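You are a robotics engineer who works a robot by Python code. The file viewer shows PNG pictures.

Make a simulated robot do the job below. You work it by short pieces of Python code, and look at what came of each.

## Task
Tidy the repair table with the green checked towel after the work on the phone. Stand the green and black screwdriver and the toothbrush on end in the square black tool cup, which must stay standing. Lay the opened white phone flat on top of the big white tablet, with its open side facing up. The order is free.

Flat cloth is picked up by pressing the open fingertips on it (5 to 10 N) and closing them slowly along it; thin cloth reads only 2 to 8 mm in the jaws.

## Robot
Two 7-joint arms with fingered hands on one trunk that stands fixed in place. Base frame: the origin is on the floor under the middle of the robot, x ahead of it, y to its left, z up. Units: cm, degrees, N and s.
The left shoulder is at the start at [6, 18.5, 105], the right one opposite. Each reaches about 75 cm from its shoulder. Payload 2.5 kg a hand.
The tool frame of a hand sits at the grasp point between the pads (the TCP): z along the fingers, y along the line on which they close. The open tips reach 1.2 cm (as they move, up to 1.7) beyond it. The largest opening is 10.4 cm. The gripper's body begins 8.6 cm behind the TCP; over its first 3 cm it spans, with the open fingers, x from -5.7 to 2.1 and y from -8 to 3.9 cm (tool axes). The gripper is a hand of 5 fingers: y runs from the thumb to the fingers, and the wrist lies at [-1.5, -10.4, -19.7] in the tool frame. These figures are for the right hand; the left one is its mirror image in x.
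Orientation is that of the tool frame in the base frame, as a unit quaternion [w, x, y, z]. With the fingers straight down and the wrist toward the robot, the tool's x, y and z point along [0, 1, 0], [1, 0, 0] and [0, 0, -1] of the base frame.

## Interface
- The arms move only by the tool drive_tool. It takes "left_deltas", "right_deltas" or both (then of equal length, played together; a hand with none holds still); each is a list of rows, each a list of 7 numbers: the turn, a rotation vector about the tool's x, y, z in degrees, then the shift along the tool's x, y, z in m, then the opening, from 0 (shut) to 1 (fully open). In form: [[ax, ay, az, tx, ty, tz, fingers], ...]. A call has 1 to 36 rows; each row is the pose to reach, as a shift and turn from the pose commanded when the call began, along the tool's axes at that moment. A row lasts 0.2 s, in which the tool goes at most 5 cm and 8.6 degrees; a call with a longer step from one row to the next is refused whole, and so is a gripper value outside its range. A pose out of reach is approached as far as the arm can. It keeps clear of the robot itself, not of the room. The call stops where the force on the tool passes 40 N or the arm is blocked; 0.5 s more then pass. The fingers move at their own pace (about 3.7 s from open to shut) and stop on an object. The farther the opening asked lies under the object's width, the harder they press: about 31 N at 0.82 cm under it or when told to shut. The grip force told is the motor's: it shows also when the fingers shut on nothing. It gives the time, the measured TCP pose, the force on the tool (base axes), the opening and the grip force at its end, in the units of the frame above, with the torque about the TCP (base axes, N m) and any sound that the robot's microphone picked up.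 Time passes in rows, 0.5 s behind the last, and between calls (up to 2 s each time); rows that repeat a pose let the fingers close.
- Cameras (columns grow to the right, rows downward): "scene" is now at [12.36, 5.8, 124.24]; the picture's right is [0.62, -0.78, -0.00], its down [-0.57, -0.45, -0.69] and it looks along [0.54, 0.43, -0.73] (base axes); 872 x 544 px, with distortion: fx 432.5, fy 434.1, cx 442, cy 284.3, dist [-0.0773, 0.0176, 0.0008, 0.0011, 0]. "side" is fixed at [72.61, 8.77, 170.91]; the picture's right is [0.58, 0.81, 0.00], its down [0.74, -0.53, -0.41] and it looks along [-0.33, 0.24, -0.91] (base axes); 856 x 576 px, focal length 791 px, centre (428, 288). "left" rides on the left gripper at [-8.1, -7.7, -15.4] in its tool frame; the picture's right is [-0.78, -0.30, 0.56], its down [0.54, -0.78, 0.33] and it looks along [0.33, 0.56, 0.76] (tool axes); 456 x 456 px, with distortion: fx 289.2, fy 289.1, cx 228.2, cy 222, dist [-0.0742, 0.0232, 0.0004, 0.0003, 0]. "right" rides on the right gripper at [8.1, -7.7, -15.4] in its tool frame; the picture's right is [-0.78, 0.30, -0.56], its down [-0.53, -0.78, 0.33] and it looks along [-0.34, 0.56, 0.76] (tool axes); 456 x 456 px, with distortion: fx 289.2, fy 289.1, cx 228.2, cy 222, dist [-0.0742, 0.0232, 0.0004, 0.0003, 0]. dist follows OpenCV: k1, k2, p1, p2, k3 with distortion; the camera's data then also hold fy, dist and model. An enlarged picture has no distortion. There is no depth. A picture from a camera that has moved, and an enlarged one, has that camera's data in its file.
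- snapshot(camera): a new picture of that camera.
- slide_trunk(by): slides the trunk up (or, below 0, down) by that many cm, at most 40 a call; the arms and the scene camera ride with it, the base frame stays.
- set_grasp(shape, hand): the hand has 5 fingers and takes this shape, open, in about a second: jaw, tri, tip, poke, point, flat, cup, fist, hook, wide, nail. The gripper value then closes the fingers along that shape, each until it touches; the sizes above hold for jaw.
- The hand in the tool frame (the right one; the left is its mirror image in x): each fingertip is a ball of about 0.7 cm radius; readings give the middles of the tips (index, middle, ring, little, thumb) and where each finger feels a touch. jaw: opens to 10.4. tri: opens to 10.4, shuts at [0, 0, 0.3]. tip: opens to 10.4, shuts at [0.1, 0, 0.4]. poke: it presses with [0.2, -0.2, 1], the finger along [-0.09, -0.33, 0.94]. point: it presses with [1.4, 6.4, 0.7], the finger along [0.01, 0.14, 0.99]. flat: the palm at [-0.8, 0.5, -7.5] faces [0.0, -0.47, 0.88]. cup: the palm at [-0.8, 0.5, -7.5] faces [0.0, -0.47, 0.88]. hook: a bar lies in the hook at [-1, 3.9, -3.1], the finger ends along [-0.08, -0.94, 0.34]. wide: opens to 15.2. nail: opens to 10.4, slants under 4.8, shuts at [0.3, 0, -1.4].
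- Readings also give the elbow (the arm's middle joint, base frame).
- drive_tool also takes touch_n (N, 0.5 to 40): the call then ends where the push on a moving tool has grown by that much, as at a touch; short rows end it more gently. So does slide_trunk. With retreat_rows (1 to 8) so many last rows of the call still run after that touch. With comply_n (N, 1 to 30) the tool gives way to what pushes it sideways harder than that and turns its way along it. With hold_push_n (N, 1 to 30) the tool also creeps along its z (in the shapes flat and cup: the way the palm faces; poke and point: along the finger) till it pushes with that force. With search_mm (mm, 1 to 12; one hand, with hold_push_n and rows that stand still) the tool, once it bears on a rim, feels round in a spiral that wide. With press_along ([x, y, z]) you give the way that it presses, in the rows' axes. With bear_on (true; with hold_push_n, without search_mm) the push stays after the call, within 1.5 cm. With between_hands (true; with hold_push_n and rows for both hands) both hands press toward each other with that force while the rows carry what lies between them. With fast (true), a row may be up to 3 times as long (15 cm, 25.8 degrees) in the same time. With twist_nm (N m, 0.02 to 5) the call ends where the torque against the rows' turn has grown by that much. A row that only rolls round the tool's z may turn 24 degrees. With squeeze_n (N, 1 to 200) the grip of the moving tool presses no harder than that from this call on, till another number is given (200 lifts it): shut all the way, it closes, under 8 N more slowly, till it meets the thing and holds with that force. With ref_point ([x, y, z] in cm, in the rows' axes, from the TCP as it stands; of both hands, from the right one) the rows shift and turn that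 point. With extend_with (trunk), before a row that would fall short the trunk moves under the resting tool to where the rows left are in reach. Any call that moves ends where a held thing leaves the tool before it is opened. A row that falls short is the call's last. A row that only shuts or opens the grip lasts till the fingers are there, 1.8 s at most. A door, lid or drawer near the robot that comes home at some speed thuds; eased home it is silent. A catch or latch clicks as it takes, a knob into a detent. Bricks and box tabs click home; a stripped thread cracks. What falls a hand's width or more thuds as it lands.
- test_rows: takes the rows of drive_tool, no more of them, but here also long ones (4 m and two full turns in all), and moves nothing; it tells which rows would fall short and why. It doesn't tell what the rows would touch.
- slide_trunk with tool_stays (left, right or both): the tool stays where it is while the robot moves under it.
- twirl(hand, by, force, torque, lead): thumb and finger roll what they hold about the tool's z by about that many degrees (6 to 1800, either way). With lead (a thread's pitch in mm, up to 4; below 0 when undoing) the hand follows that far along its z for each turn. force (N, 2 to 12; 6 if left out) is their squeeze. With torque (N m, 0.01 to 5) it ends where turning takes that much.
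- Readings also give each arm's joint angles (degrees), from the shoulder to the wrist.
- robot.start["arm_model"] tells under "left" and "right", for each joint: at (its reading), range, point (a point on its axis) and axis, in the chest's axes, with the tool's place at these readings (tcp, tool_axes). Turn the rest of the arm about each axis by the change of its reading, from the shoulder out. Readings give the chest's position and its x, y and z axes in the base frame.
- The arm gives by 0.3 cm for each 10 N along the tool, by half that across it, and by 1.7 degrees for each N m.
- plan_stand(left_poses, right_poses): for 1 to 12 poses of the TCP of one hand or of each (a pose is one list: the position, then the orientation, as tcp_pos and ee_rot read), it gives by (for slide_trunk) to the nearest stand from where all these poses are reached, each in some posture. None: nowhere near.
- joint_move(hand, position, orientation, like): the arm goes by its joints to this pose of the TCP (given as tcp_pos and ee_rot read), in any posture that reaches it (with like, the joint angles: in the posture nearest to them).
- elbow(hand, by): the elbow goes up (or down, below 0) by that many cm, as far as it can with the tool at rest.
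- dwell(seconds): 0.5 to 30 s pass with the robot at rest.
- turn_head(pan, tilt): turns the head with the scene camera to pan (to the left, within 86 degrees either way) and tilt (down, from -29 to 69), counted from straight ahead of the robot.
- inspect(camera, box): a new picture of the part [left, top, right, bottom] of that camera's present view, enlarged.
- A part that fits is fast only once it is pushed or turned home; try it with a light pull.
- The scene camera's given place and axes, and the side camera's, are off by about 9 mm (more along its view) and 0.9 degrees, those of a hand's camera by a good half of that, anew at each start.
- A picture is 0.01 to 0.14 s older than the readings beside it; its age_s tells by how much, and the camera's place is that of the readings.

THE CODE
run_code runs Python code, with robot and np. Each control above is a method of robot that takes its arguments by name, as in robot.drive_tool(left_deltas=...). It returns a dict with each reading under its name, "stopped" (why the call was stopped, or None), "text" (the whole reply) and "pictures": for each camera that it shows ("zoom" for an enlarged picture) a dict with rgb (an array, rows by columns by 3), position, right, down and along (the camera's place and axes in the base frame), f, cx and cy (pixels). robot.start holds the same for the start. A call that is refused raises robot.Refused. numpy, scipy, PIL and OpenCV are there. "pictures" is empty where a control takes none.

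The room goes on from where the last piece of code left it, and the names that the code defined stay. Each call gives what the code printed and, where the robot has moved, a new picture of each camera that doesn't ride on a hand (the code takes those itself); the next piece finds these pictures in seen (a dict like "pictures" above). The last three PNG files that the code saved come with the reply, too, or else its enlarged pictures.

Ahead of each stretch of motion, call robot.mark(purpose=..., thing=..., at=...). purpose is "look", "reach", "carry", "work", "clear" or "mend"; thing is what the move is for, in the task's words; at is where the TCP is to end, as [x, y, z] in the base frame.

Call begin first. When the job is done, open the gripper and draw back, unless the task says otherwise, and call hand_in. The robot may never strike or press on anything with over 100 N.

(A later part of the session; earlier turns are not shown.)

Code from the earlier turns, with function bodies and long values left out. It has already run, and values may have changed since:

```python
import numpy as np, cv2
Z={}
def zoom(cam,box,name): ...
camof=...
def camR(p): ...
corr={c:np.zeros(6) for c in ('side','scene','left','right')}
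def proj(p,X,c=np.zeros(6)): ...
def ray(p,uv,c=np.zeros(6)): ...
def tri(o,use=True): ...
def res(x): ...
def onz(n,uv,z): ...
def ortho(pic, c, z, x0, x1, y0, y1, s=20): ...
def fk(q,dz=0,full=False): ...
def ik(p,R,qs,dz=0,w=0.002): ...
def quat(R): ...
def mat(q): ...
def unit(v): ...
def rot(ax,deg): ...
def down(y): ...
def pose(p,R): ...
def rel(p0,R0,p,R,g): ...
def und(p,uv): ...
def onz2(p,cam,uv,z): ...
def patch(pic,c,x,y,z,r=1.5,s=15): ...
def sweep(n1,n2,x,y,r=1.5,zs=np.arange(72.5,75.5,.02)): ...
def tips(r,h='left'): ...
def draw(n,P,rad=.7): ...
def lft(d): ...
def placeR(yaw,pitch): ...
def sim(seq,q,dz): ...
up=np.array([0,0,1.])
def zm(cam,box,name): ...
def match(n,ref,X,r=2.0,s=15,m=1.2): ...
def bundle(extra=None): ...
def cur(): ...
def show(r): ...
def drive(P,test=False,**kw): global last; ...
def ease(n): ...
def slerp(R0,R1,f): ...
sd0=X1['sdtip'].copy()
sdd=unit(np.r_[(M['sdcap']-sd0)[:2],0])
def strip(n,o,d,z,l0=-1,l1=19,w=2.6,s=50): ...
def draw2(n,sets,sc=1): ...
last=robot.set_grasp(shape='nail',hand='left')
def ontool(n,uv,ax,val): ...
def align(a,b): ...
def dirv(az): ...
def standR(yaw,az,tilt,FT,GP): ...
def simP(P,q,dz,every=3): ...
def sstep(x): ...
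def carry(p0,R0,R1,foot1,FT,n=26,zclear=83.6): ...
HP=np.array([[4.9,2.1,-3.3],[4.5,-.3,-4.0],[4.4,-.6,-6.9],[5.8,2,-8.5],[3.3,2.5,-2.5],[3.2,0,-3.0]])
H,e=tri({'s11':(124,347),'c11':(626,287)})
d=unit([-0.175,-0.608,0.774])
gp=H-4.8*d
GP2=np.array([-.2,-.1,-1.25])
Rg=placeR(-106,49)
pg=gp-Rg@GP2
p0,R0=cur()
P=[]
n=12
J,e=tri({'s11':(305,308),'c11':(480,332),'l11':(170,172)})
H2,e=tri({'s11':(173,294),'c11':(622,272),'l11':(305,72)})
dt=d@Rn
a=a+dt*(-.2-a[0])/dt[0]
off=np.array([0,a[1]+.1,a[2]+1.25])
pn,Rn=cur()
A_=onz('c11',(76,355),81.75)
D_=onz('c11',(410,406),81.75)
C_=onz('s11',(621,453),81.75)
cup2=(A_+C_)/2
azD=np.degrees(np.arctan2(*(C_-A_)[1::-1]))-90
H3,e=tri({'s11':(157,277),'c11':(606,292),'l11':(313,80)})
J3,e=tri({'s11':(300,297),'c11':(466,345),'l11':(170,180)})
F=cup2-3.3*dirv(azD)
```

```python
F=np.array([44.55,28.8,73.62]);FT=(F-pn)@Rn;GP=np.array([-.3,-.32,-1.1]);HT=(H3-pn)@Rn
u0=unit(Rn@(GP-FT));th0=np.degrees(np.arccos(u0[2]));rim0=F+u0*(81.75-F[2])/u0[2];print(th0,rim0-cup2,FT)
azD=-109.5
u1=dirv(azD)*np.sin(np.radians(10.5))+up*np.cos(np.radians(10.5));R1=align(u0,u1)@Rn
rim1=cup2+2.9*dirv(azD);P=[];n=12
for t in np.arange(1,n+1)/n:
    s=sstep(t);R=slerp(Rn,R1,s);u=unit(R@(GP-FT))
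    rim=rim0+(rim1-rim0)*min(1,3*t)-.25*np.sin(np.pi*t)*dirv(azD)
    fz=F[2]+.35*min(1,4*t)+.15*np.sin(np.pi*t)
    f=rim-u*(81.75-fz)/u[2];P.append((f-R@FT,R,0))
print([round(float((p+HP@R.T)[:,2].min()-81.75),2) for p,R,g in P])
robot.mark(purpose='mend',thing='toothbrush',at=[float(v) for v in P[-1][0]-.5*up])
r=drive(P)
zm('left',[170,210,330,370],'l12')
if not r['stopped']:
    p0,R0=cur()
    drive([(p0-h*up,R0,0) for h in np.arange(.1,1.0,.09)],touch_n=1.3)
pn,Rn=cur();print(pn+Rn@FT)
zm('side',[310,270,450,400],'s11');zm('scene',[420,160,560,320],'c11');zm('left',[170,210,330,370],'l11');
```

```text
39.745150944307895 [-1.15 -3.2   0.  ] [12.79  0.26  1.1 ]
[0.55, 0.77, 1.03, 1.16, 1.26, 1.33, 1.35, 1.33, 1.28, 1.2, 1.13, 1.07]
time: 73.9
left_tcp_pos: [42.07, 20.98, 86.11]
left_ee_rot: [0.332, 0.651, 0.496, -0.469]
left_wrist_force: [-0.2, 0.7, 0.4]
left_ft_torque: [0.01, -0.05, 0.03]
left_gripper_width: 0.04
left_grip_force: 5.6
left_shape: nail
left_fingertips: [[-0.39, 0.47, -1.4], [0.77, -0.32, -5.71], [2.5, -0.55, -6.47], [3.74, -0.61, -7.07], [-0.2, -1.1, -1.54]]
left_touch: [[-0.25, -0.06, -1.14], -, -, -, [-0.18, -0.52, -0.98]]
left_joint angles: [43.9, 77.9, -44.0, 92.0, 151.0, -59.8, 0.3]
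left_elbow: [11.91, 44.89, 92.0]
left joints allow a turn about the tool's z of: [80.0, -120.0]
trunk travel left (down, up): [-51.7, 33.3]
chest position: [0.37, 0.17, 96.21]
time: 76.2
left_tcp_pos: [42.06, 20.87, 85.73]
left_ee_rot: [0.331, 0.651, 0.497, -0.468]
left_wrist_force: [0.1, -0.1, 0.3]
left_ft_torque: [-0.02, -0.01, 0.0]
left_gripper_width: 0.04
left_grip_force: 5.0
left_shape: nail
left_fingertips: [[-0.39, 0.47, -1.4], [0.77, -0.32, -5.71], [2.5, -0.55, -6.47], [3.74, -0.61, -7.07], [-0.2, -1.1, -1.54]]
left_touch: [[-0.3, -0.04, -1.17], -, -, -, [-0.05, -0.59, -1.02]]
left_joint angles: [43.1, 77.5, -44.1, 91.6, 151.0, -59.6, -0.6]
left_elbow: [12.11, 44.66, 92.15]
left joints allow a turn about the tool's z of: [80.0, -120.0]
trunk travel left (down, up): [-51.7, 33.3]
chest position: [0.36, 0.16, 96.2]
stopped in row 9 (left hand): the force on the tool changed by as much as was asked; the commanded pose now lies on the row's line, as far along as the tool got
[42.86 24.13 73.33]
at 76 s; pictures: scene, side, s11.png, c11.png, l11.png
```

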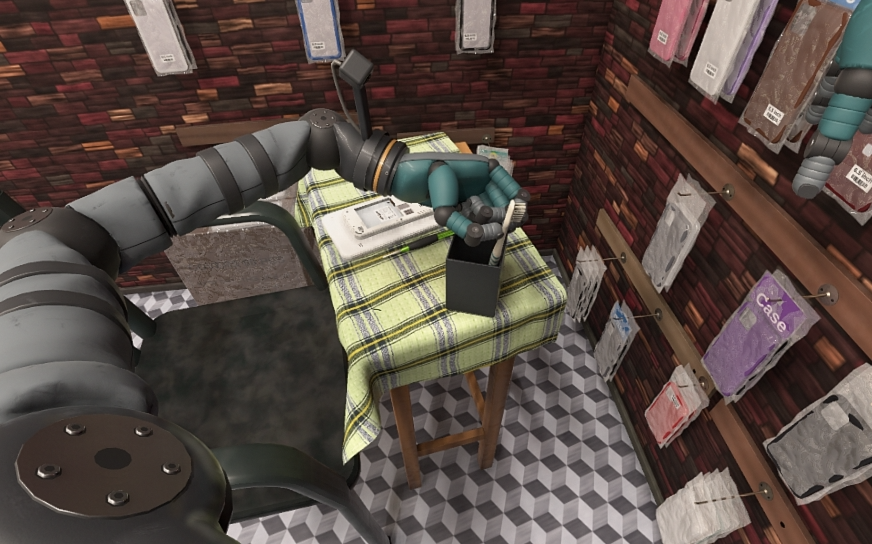

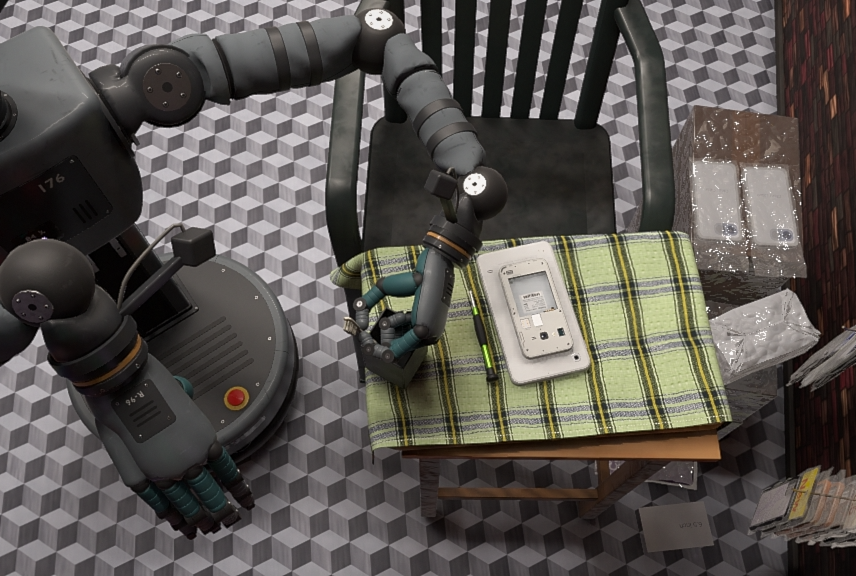

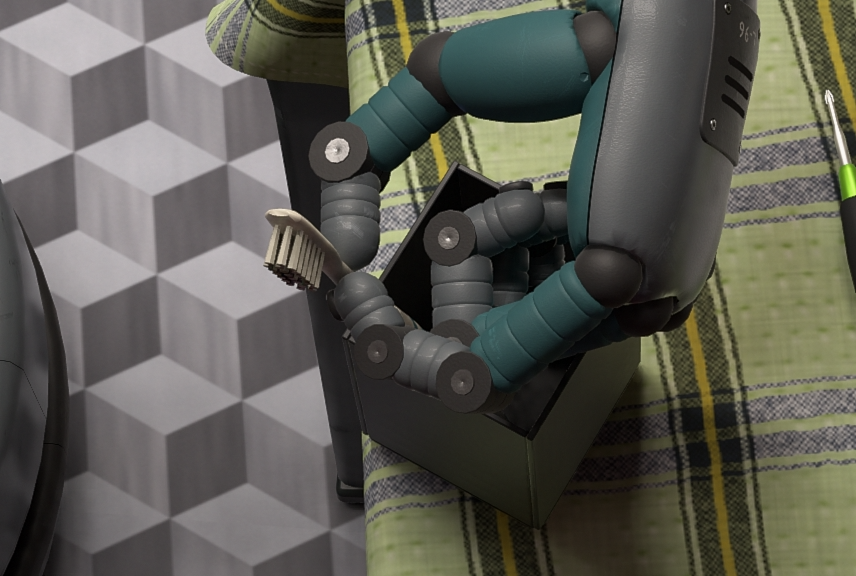

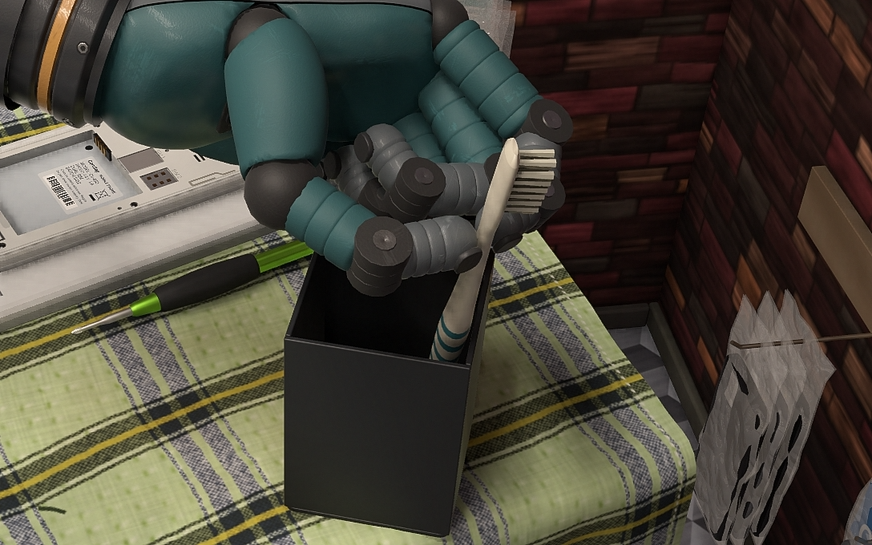

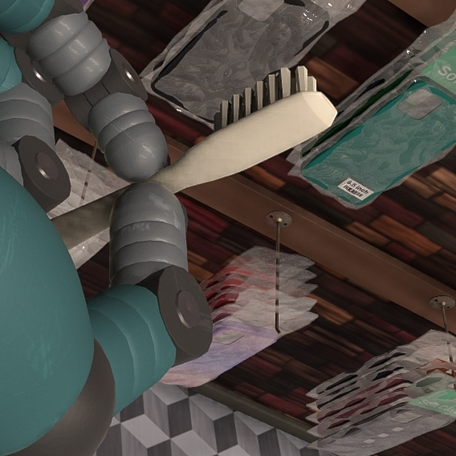

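```python
H4,e=tri({'s11':(270,218),'c11':(511,142),'l11':(328,106)});print(H4,(H4-pn)@Rn,e)
J4,e=tri({'s11':(331,266),'c11':(485,237),'l11':(168,181)});print(J4,(J4-pn)@Rn,e)
def plane(n,a,b):
    o,d1=ray(Z[n],a,corr[camof[n]]);_,d2=ray(Z[n],b,corr[camof[n]]);return unit(np.cross(d1,d2))
Ns=np.array([plane('c11',(511,142),(446,357)),plane('s11',(270,218),(410,325)),plane('l11',(328,106),(62,231))])
u=np.linalg.svd(Ns)[2][-1];u*=np.sign(u[2]);print(u,np.degrees(np.arccos(u[2])),np.degrees(np.arctan2(u[1],u[0])),Ns@u)
for z in (81.75,73.4): print(J4+u*(z-J4[2])/u[2]-cup2)
print(onz('c11',(285,337),81.75),onz('c11',(470,367),81.75),onz('s11',(529,439),81.75))
```

```text
[41.39 20.9  90.64] [-4.65 -0.82 -1.52] [0.25 0.26 0.2 ]
[42.01 21.83 86.76] [-0.64 -0.36 -1.2 ] [0.15 0.11 0.16]
[-0.18 -0.25  0.95] 18.057285811082163 -125.18694444163462 [-0.04 -0.04 -0.01]
[-0.42 -2.48  0.  ]
[ 1.15 -0.26 -8.35]
[39.48 27.09 81.75] [41.96 21.68 81.75] [47.27 24.1  81.75]
at 76 s; pictures: none, as the robot has not moved
```

```python
zm('side',[330,305,400,360],'s13');zm('scene',[470,192,545,275],'c13');zm('left',[180,220,300,340],'l13')
ax=[pn+Rn@(HT+(FT-HT)*k) for k in np.linspace(0,.6,10)]
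for n,sc in (('s13',1),('c13',1),('l13',2)): draw2(n,[(ax,.05,(255,0,255)),(tips(last)[[0,4]],.7,(255,0,0))],sc)
```

```text
at 76 s; pictures: s13_d.png, c13_d.png, l13_d.png
```

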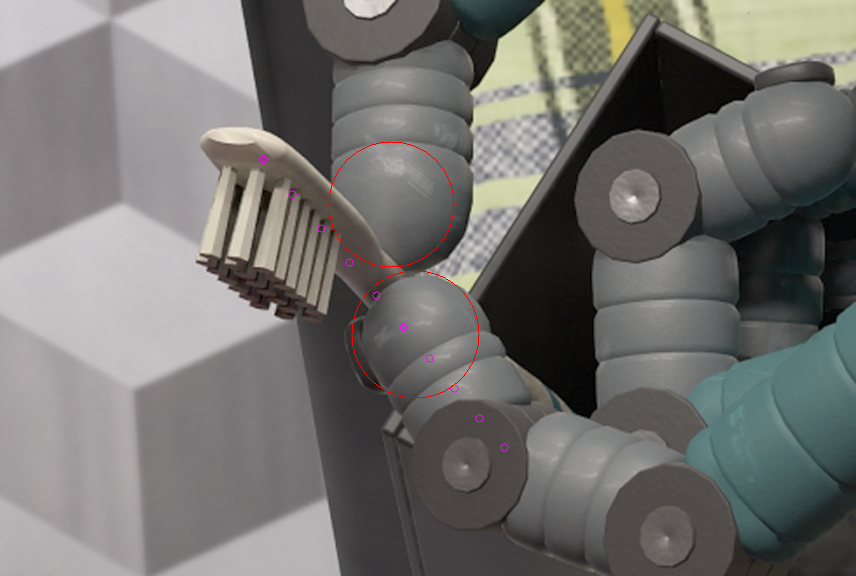

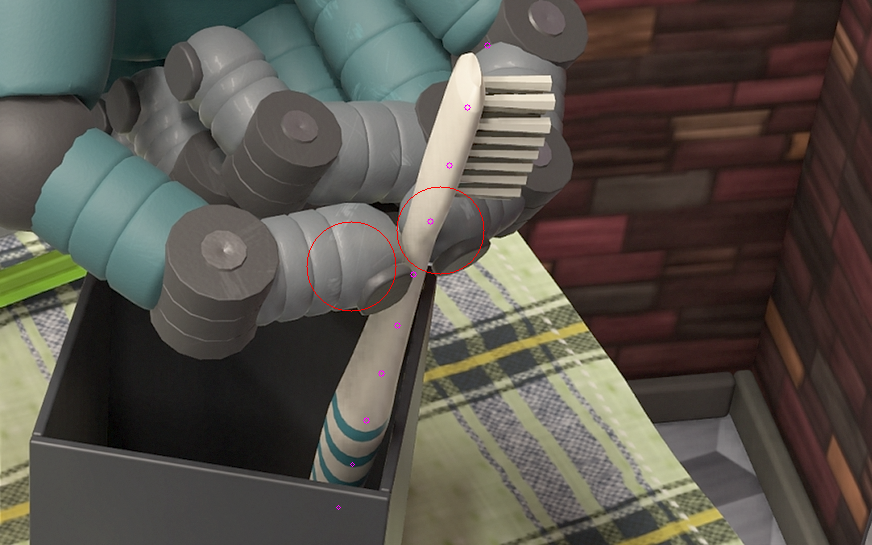

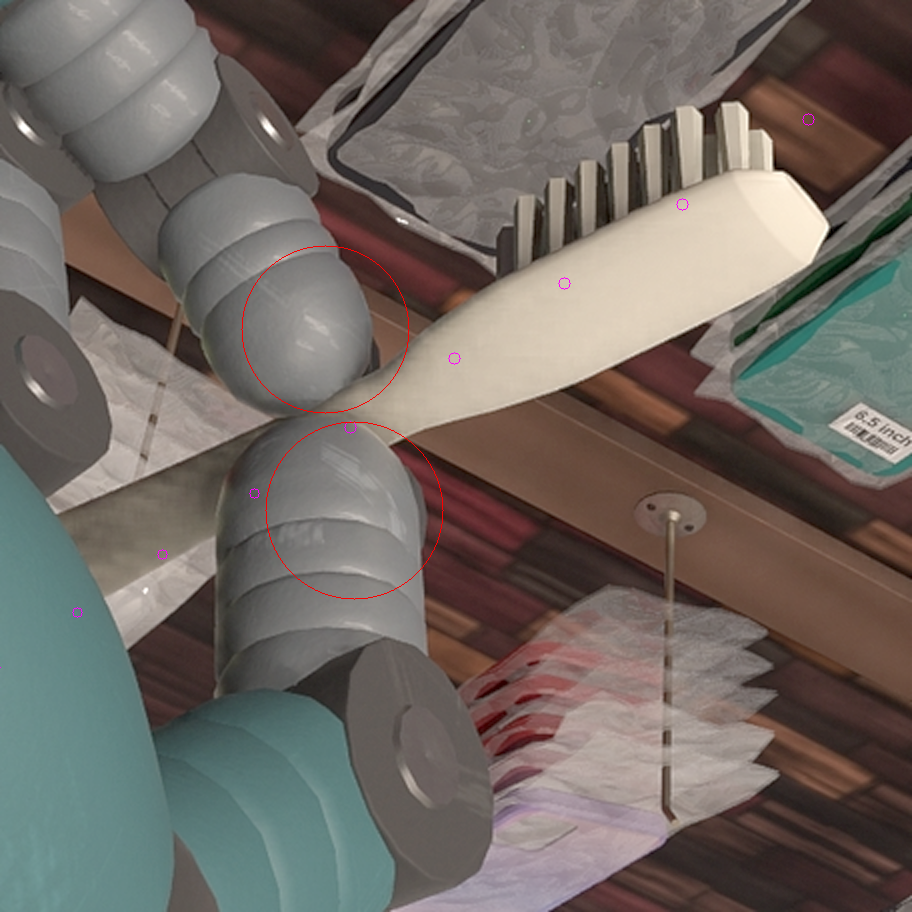

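```python
Ns=np.array([plane('c13',(468,56),(338,480)),plane('s13',(235,143),(519,415)),plane('l13',(402,106),(42,276))])
u=np.linalg.svd(Ns)[2][-1];u*=np.sign(u[2]);print(u,np.degrees(np.arccos(u[2])),np.degrees(np.arctan2(u[1],u[0])),Ns@u)
H4,e=tri({'s13':(235,143),'c13':(469,66)});print(H4,e)
for z in (81.75,73.4):
    v=H4+u*(z-H4[2])/u[2]-cup2;print(v,'toward D',v@dirv(azD),'toward C',v@dirv(azD+90))
```

```text
[-0.18 -0.23  0.96] 16.650352676065534 -128.16198418406918 [-0.01 -0.01 -0.  ]
[41.46 20.93 90.77] [0.07 0.07]
[-0.25 -2.6   0.  ] toward D 2.5325192783025425 toward C 0.63413149573299
[ 1.3  -0.64 -8.35] toward D 0.16658143214256083 toward C 1.4332080130140992
at 76 s; pictures: none, as the robot has not moved
```

```python
F=H4+u*(73.4-H4[2])/u[2];FT=(F-pn)@Rn;HT=(H4-pn)@Rn;rim0=H4+u*(81.75-H4[2])/u[2]
u1=dirv(azD)*np.sin(np.radians(9.5))+up*np.cos(np.radians(9.5));R1=align(u,u1)@Rn
rim1=cup2+2.85*dirv(azD);P=[];n=7
for t in np.arange(1,n+1)/n:
    s=sstep((t-.15)/.85);R=slerp(Rn,R1,s);uu=unit(R@(HT-FT))
    rim=rim0+(rim1-rim0)*s;fz=73.4+.5*min(1,3.5*t)-.15*s
    f=rim-uu*(81.75-fz)/uu[2];P.append((f-R@FT,R,0))
print([round(float((p+HP@R.T)[:,2].min()-81.75),2) for p,R,g in P])
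P+=[(P[-1][0]-h*up,R1,0) for h in np.arange(.1,.85,.09)]
robot.mark(purpose='mend',thing='toothbrush',at=[float(v) for v in P[n+3][0]])
drive(P,touch_n=1.3)
pn,Rn=cur();print(pn+Rn@FT)
zm('side',[330,305,400,360],'s13');zm('scene',[470,192,545,275],'c13');zm('left',[180,220,300,340],'l13')
ax=[pn+Rn@(HT+(FT-HT)*k) for k in np.linspace(0,.6,10)]
for n,sc in (('s13',1),('c13',1),('l13',2)): draw2(n,[(ax,.05,(255,0,255))],sc)
```

```text
[0.69, 0.92, 0.88, 0.81, 0.73, 0.66, 0.63]
time: 79.9
left_tcp_pos: [41.98, 20.97, 86.06]
left_ee_rot: [0.326, 0.603, 0.505, -0.524]
left_wrist_force: [0.4, -0.7, 0.6]
left_ft_torque: [0.01, 0.0, -0.03]
left_gripper_width: 0.07
left_grip_force: 5.4
left_shape: nail
left_fingertips: [[-0.39, 0.47, -1.4], [0.77, -0.32, -5.71], [2.5, -0.55, -6.47], [3.74, -0.61, -7.07], [-0.3, -1.13, -1.52]]
left_touch: [[-0.27, 0.03, -1.21], -, -, -, [-0.08, -0.46, -0.83]]
left_joint angles: [42.5, 77.1, -44.5, 90.2, 153.3, -61.5, 5.0]
left_elbow: [12.26, 44.76, 91.39]
left joints allow a turn about the tool's z of: [90.0, -100.0]
trunk travel left (down, up): [-51.7, 33.3]
chest position: [0.36, 0.16, 96.2]
stopped in row 16 (left hand): the force on the tool changed by as much as was asked; the commanded pose now lies on the row's line, as far along as the tool got
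[42.91 24.22 73.23]
at 80 s; pictures: scene, side, s13_d.png, c13_d.png, l13_d.png
```

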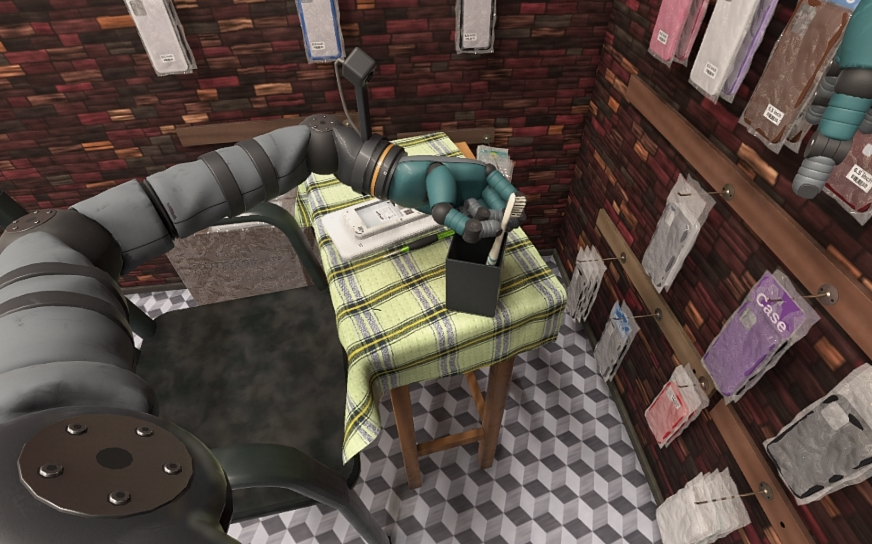

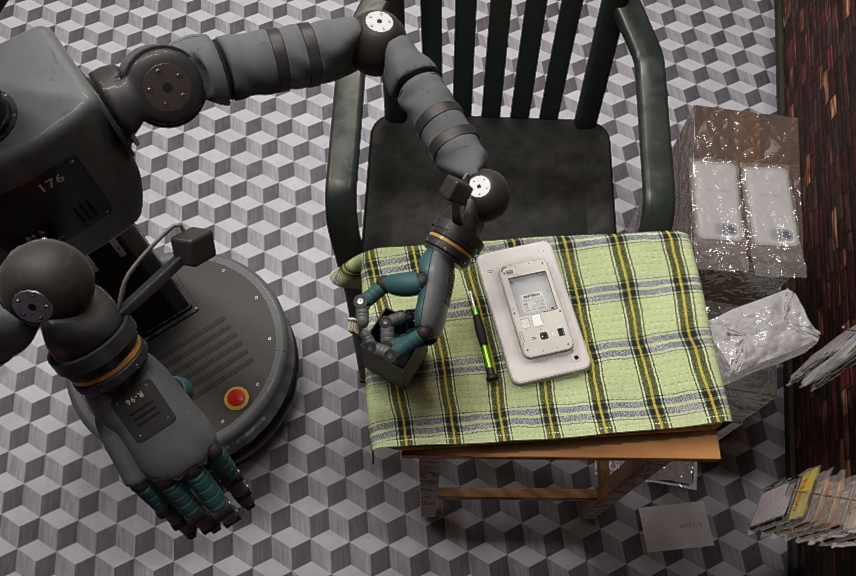

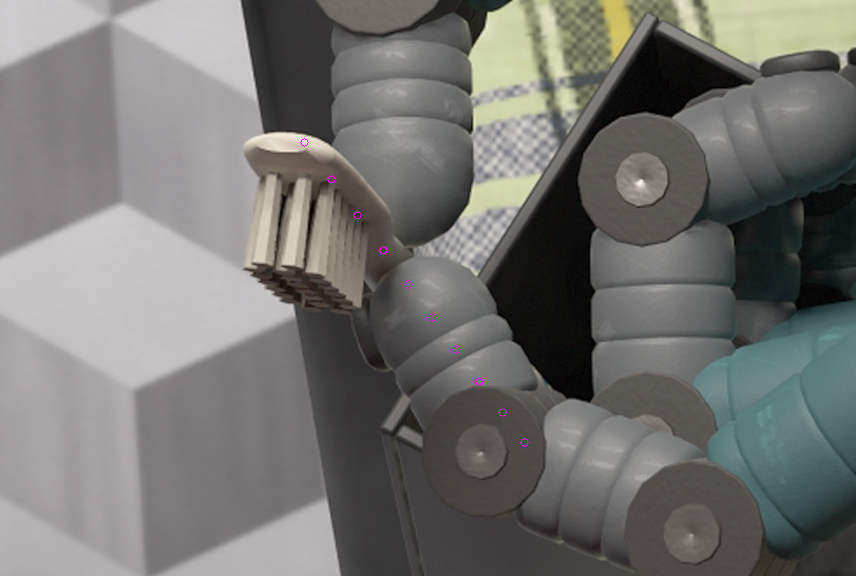

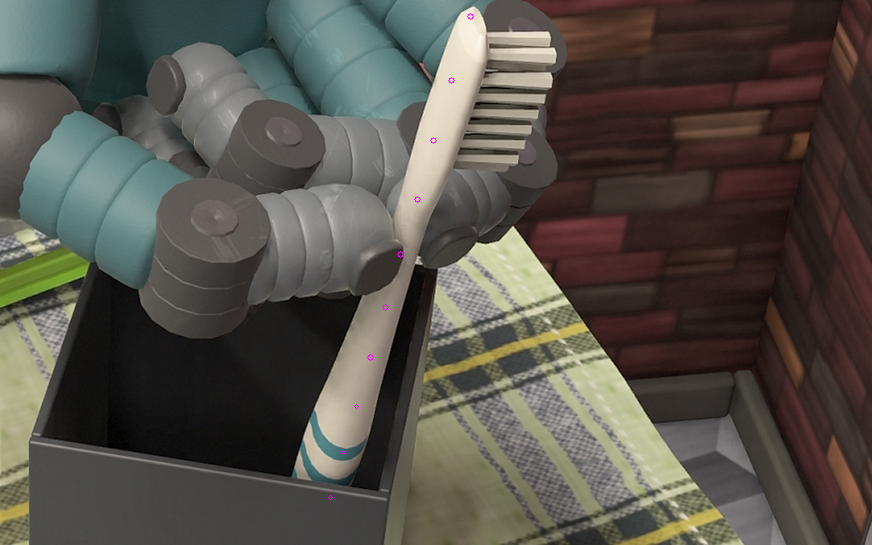

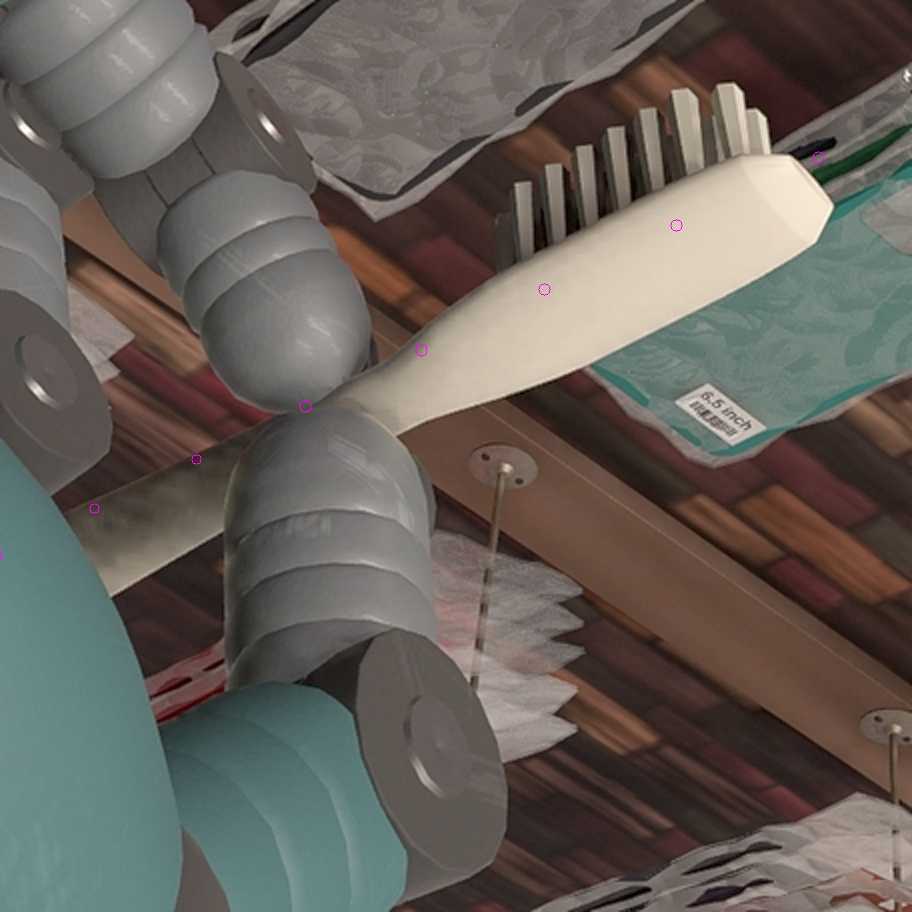

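```python
p0,R0=cur()
t=p0-3.5*R0[:,2]+.8*up
robot.mark(purpose='clear',thing='toothbrush',at=[float(v) for v in t])
drive([(p0,R0,g) for g in (.07,.13,.2,.25)]+[(p0+(t-p0)*k,R0,.25) for k in ease(5)])
zm('side',[310,270,450,400],'s11');zm('scene',[420,160,560,320],'c11');
```

```text
time: 83.2
left_tcp_pos: [42.82, 24.26, 87.58]
left_ee_rot: [0.326, 0.603, 0.505, -0.524]
left_wrist_force: [1.2, 0.5, 0.5]
left_ft_torque: [-0.01, 0.02, 0.01]
left_gripper_width: 2.49
left_grip_force: 0.2
left_shape: nail
left_fingertips: [[-0.18, 2.0, -1.27], [0.91, -0.36, -4.68], [2.5, -0.72, -5.53], [3.7, -0.9, -6.09], [-0.27, -2.14, -1.52]]
left_joint angles: [46.6, 75.1, -43.1, 81.1, 151.5, -70.2, 6.6]
left_elbow: [13.21, 44.35, 91.6]
left joints allow a turn about the tool's z of: [70.0, -90.0]
trunk travel left (down, up): [-51.7, 33.3]
chest position: [0.38, 0.18, 96.21]
at 83 s; pictures: scene, side, s11.png, c11.png
```

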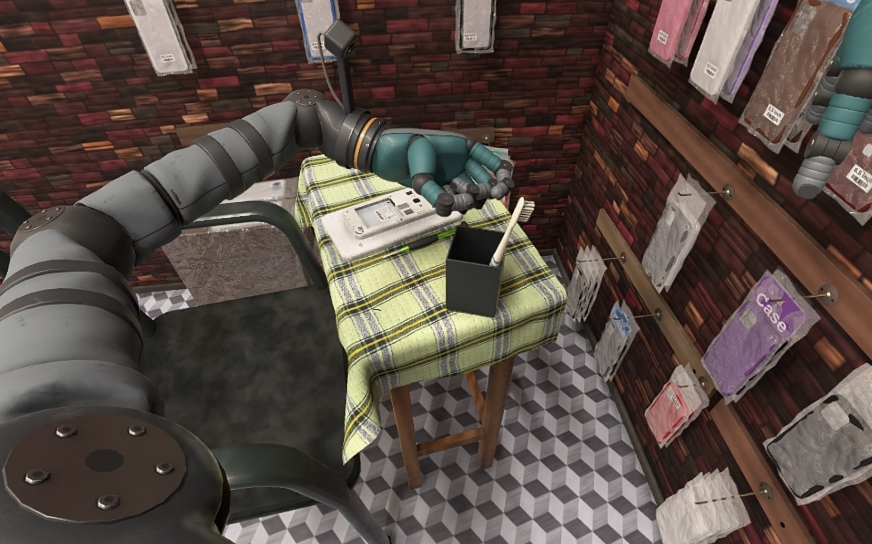

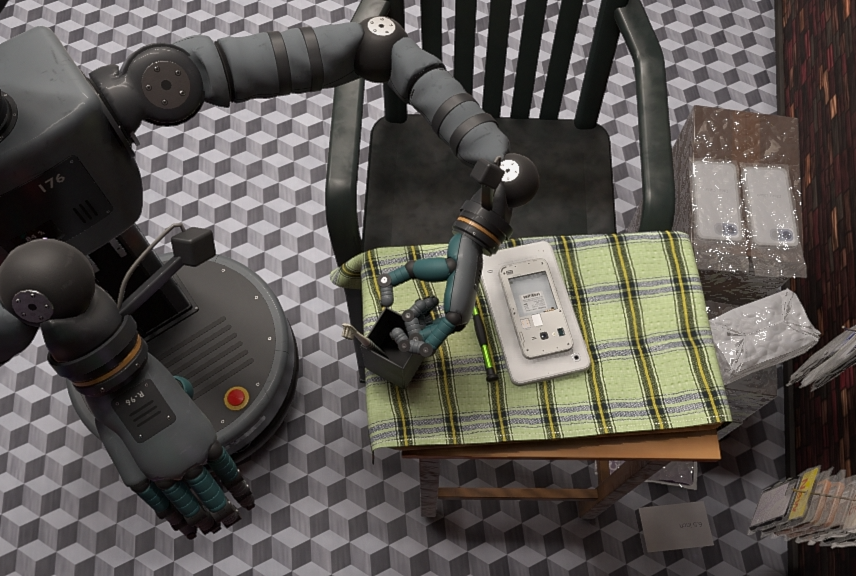

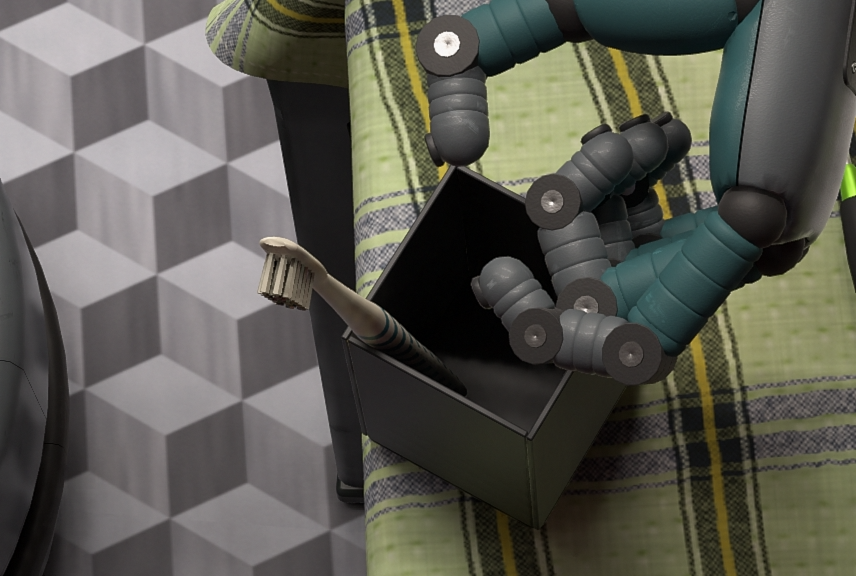

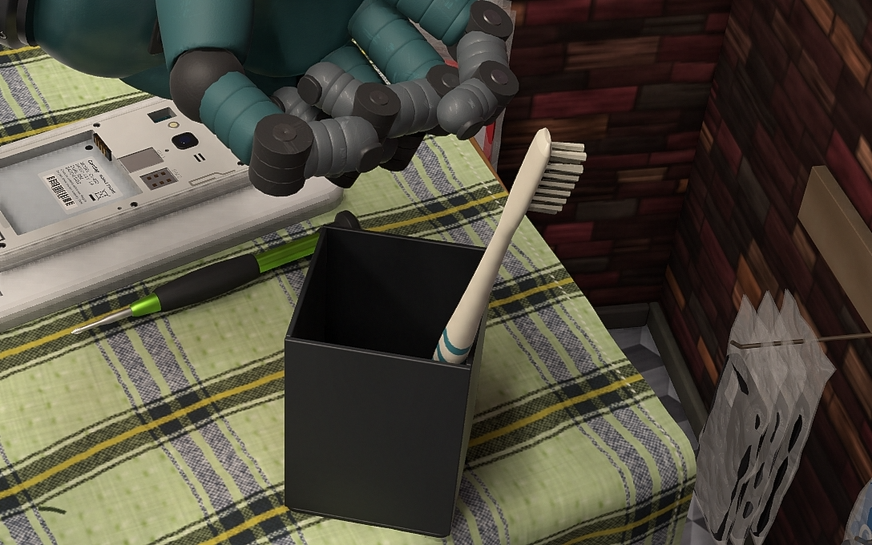

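```python
H5,e=tri({'s11':(273,243),'c11':(543,136)});F5=onz('s11',(458,392),73.5);u5=unit(H5-F5);print(H5,e,F5,np.degrees(np.arccos(u5[2])),np.linalg.norm(H5-F5))
cupP=[onz('c11',(285,337),81.75),onz('c11',(322,225),81.75),onz('s11',(529,439),81.75),onz('c11',(470,367),81.75)];print(np.array(cupP));cup2=np.mean(cupP,0);print(cup2)
OB={'tb':np.array([H5-l*u5 for l in np.arange(0,10,.5)]+[H5-l*u5+1.1*dirv(-55) for l in (.3,1.5,3)]),
    'cup':np.array([a+(b-a)*k-h*up for a,b in zip(cupP,cupP[1:]+cupP[:1]) for k in np.arange(0,1,.1) for h in (0,1.5,3,4.5,6)])}
CAP=[((1.5,-10.4,-19.7),(1.5,-6.3,-14.3),3.7),((0,-3.5,-10),(-.5,-5.5,-5.8),1.9),((-.5,-5.5,-5.5),(-.3,-4,-2),1.2),((-.3,-4,-2),(-.2,-1.5,-1.5),1),((4,-3,-12),(4.5,2,-8.5),1.4),((4.7,2,-8.5),(4.1,2.1,-4.1),.95),((4.1,2.1,-4.1),(3.7,-.3,-4.8),.9),((1,3,-2.8),(1,.4,-3.3),.9),((-.3,1.5,-1.4),(-.5,4.8,-4.3),.9),((-8.5,-8,-16),(-2,-7,-15.5),2.6)]
def segd(X,a,b):
    t=np.clip((X-a)@(b-a)/((b-a)@(b-a)),0,1);return np.linalg.norm(X-a-t[:,None]*(b-a),axis=1).min()
def clearance(P,q,dz=-9):
    out=[]
    for p,R,g in P:
        q,e=ik(p,R,q,dz);Q=fk(q,dz,True)[2]
        C=[(p+R@np.array(a),p+R@np.array(b),r) for a,b,r in CAP]+[(Q[5],Q[4],3.4)]
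        out.append([min(segd(X,a,b)-r for a,b,r in C) for X in OB.values()]+[e,q[4],q[5],q[6]])
    return np.array(out)
sdo=sd0+.05*lft(sdd)
Rsd=rot(lft(sdd),17)@down(lft(sdd));gs=sdo+10.55*sdd-.25*lft(sdd);gs[2]=74.35;NT=np.array([-.25,0,-1.45])
p0,R0=cur();a=p0+R0@NT;b=gs+1.8*up;P=[];n=24
c1=a+np.array([3,9,1]);c2=b+np.array([0,3,8])
for t in np.arange(1,n+1)/n:
    s=sstep(t)*.7+.3*t;R=slerp(R0,Rsd,sstep((t-.03)/.92))
    c=(1-s)**3*a+3*s*(1-s)**2*c1+3*s*s*(1-s)*c2+s**3*b;P.append((c-R@NT,R,.14))
print(clearance(P,np.array(last['left_joint angles'])).T);drive(P,True)
```

```text
[42.05 20.37 90.97] [0.08 0.08] [42.52 24.64 73.5 ] 13.806503012780354 17.990044612312396
[[39.48 27.1  81.75]
 [44.71 29.56 81.75]
 [47.27 24.1  81.75]
 [41.96 21.69 81.75]]
[43.36 25.61 81.75]
[[   4.15    4.77    5.54    6.33    7.16    8.01    8.84    9.63   10.05   10.36   10.57   10.69   10.71   10.66   10.52   10.01    9.53    9.03    7.75
     6.43    5.37    4.64    4.23    4.  ]
 [   1.82    2.06    2.41    3.03    3.9     4.93    5.38    5.54    5.72    5.69    5.65    5.55    4.98    4.38    3.83    3.44    3.27    3.2     2.91
     2.63    2.55    2.59    2.52    2.45]
 [   0.      0.      0.      0.      0.      0.      0.      0.      0.      0.      0.      0.      0.      0.      0.      0.      0.      0.      0.
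     0.      0.      0.      0.      0.  ]
 [ 150.5   149.36  147.17  143.92  139.57  134.12  127.63  120.27  112.3   104.     95.69   87.63   80.01   72.99   66.68   61.13   56.4    52.48   49.36
    47.     45.35   44.38   44.05   43.97]
 [ -72.07  -73.01  -73.58  -73.9   -74.1   -74.38  -74.9   -75.85  -77.37  -79.5   -82.23  -85.44  -89.    -92.72  -96.4   -99.89 -103.03 -105.73 -107.92
  -109.56 -110.62 -111.1  -110.96 -110.71]
 [   6.96    7.66    9.29   11.79   15.12   19.23   24.05   29.41   35.12   40.96   46.69   52.14   57.19   61.78   65.87   69.47   72.59   75.26   77.5
    79.32   80.76   81.82   82.49   82.93]]
every row is in reach
left fingertips at the last pose, as now bent (base frame): [[51.5, 36.6, 76.1], [50.5, 34.5, 79.6], [49.2, 34.7, 80.9], [48.3, 34.9, 81.8], [49.9, 32.9, 76.3]]
at 83 s; pictures: scene, side
```

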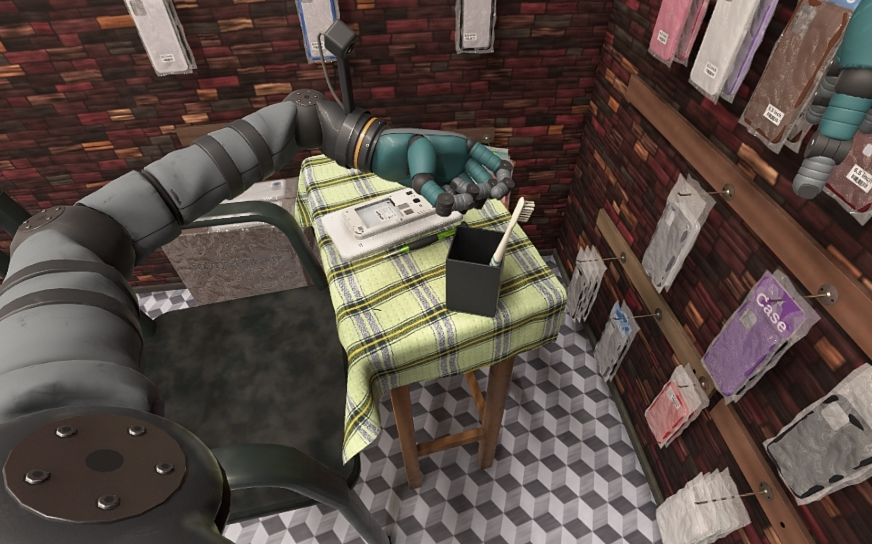

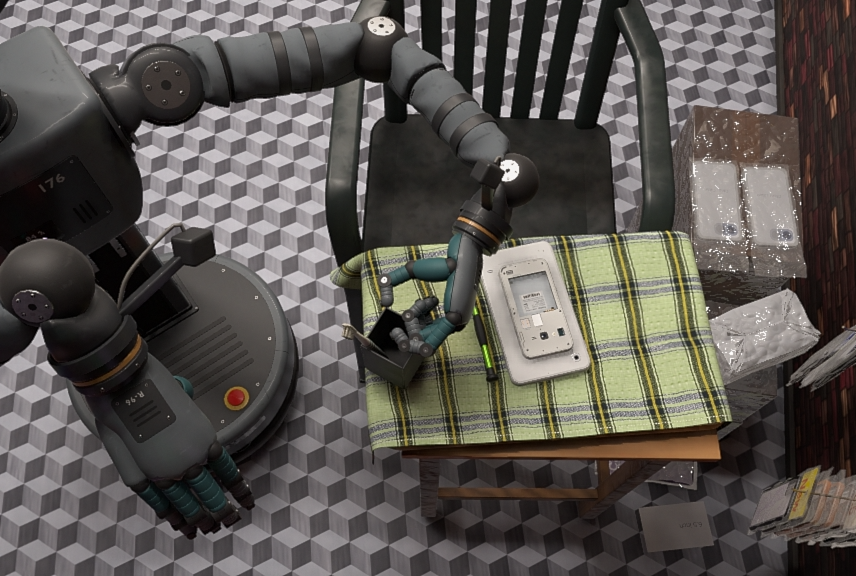

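```python
Rsd=rot(lft(sdd),14)@down(lft(sdd));P=[]
for t in np.arange(1,n+1)/n:
    s=sstep(t)*.7+.3*t;R=slerp(R0,Rsd,sstep((t-.03)/.92))
    c=(1-s)**3*a+3*s*(1-s)**2*c1+3*s*s*(1-s)*c2+s**3*b;P.append((c-R@NT,R,.14))
print(clearance(P+[(gs-Rsd@NT,Rsd,0)],np.array(last['left_joint angles']))[-3:])
robot.mark(purpose='reach',thing='green and black screwdriver',at=[float(v) for v in gs-Rsd@NT])
drive(P)
zm('left',[170,210,330,370],'l14');zm('side',[440,290,560,410],'s14');zm('scene',[400,190,510,265],'c14')
line=[np.r_[(sdo+l*sdd)[:2],73.62+.03*l] for l in range(0,14)]
for nm,sc in (('l14',2),('s14',1),('c14',1)):
    draw2(nm,[(tips(last)[[0,4]],.7,(255,0,0)),(tips(last)[[0,4]]-1.8*up,.7,(0,0,255)),(line,.06,(255,0,255))],sc)
print((tips(last)[[0,4]]-sdo)@np.array([sdd,lft(sdd),up]).T+[0,0,sdo[2]])
```

```text
[[   4.26    2.39    0.     43.93 -109.85   84.57]
 [   4.01    2.31    0.     43.83 -109.59   85.01]
 [   3.49    2.31    0.     43.23 -107.61   86.27]]
time: 88.3
left_tcp_pos: [50.23, 35.1, 74.82]
left_ee_rot: [-0.117, 0.209, 0.971, 0.025]
left_wrist_force: [-0.9, -0.1, -0.2]
left_ft_torque: [-0.03, 0.01, 0.01]
left_gripper_width: 1.49
left_grip_force: 0.0
left_shape: nail
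left_fingertips: [[-0.31, 1.51, -1.3], [0.91, -0.36, -4.68], [2.5, -0.72, -5.53], [3.72, -0.72, -6.21], [-0.32, -1.61, -1.47]]
left_joint angles: [78.4, 45.2, -74.9, 79.8, 43.5, -110.3, 85.7]
left_elbow: [26.01, 36.22, 92.35]
left joints allow a turn about the tool's z of: [130.0, -50.0]
trunk travel left (down, up): [-51.7, 33.3]
chest position: [0.45, 0.2, 96.19]
[[10.65  1.42 76.01]
 [10.71 -1.7  76.17]]
at 88 s; pictures: scene, side, l14_d.png, s14_d.png, c14_d.png
```

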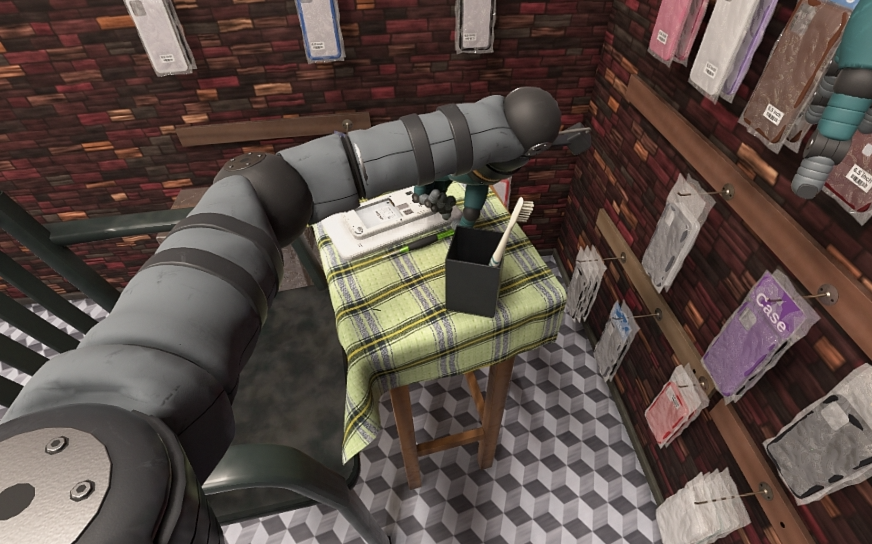

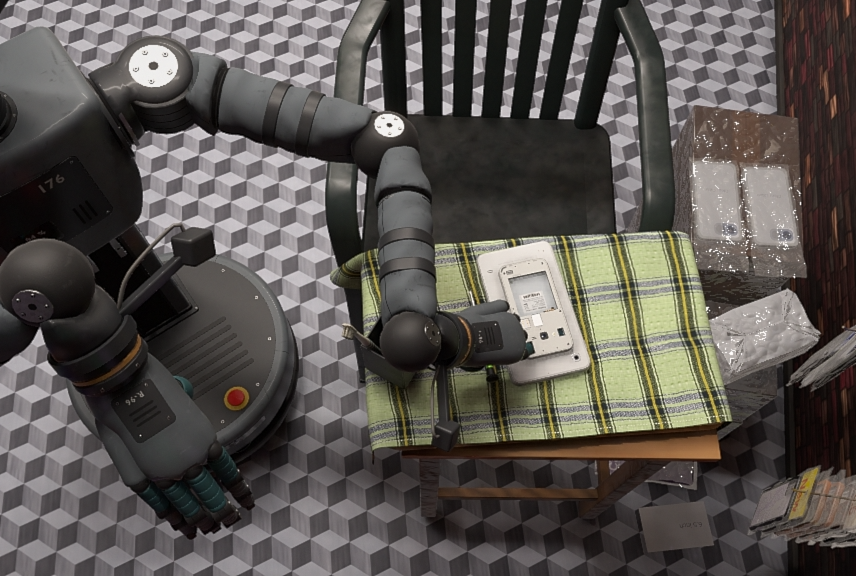

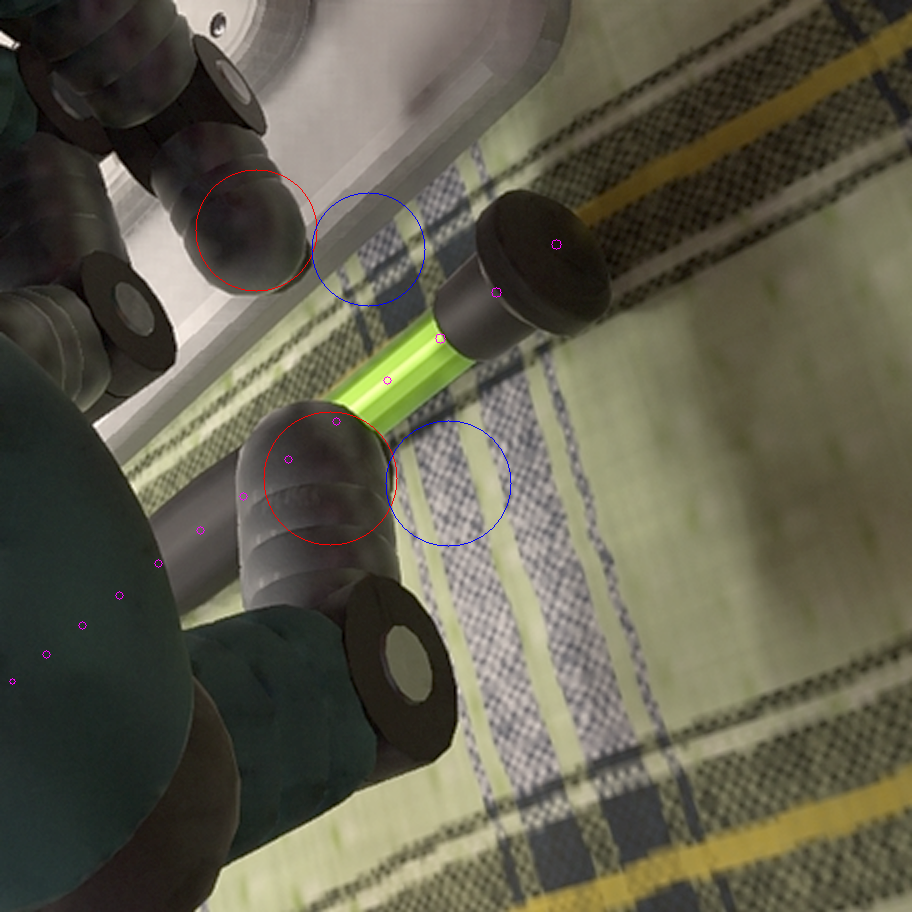

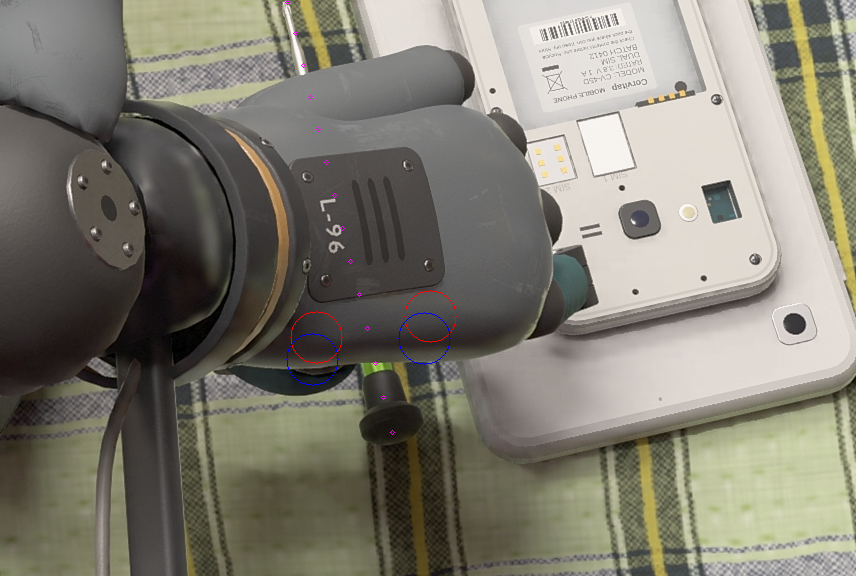

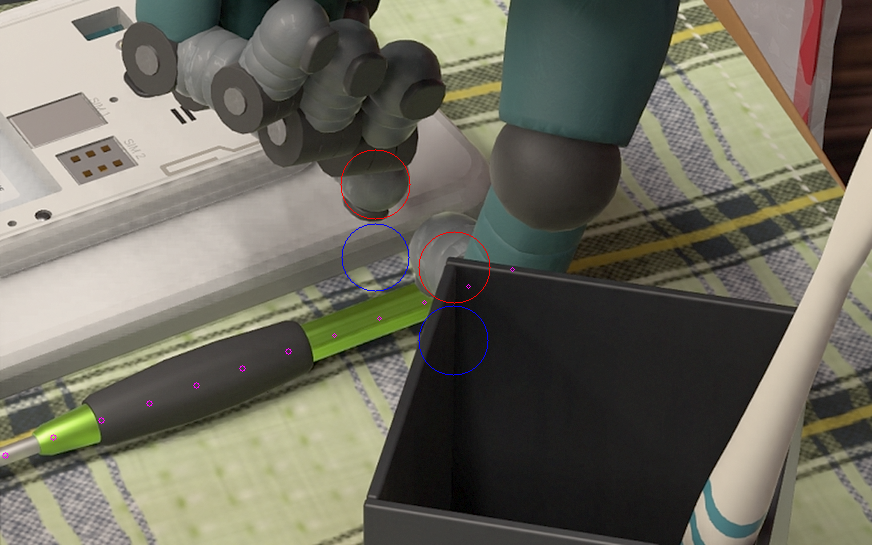

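```python
p0,R0=cur();L=lft(sdd)
P=[(p0-.1*sdd+y*L-h*up,R0,.14) for y,h in ((-.05,.3),(-.12,.7),(-.18,1.1),(-.22,1.35),(-.26,1.52),(-.32,1.66),(-.4,1.78),(-.48,1.88),(-.55,1.96))]
drive(P,touch_n=1.5)
print((tips(last)[[0,4]]-sdo)@np.array([sdd,lft(sdd),up]).T+[0,0,sdo[2]])
zm('left',[170,210,330,370],'l14');zm('scene',[400,190,510,265],'c14')
for nm,sc in (('l14',2),('c14',1)): draw2(nm,[(line,.06,(255,0,255))],sc)
```

```text
time: 90.3
left_tcp_pos: [50.12, 34.69, 73.32]
left_ee_rot: [-0.117, 0.209, 0.971, 0.024]
left_wrist_force: [-0.2, 0.7, 0.2]
left_ft_torque: [0.0, -0.01, 0.01]
left_gripper_width: 1.59
left_grip_force: 0.2
left_shape: nail
left_fingertips: [[-0.25, 1.5, -1.38], [0.91, -0.36, -4.68], [2.5, -0.72, -5.53], [3.72, -0.72, -6.21], [-0.32, -1.61, -1.47]]
left_joint angles: [76.3, 45.1, -75.0, 80.3, 42.9, -109.1, 87.3]
left_elbow: [26.09, 36.0, 92.01]
left joints allow a turn about the tool's z of: [130.0, -50.0]
trunk travel left (down, up): [-51.7, 33.3]
chest position: [0.45, 0.2, 96.19]
stopped in row 8 (left hand): the force on the tool changed by as much as was asked; the commanded pose now lies on the row's line, as far along as the tool got
[[10.68  0.99 74.6 ]
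 [10.78 -2.12 74.68]]
at 90 s; pictures: scene, side, c14.png, l14_d.png, c14_d.png
```

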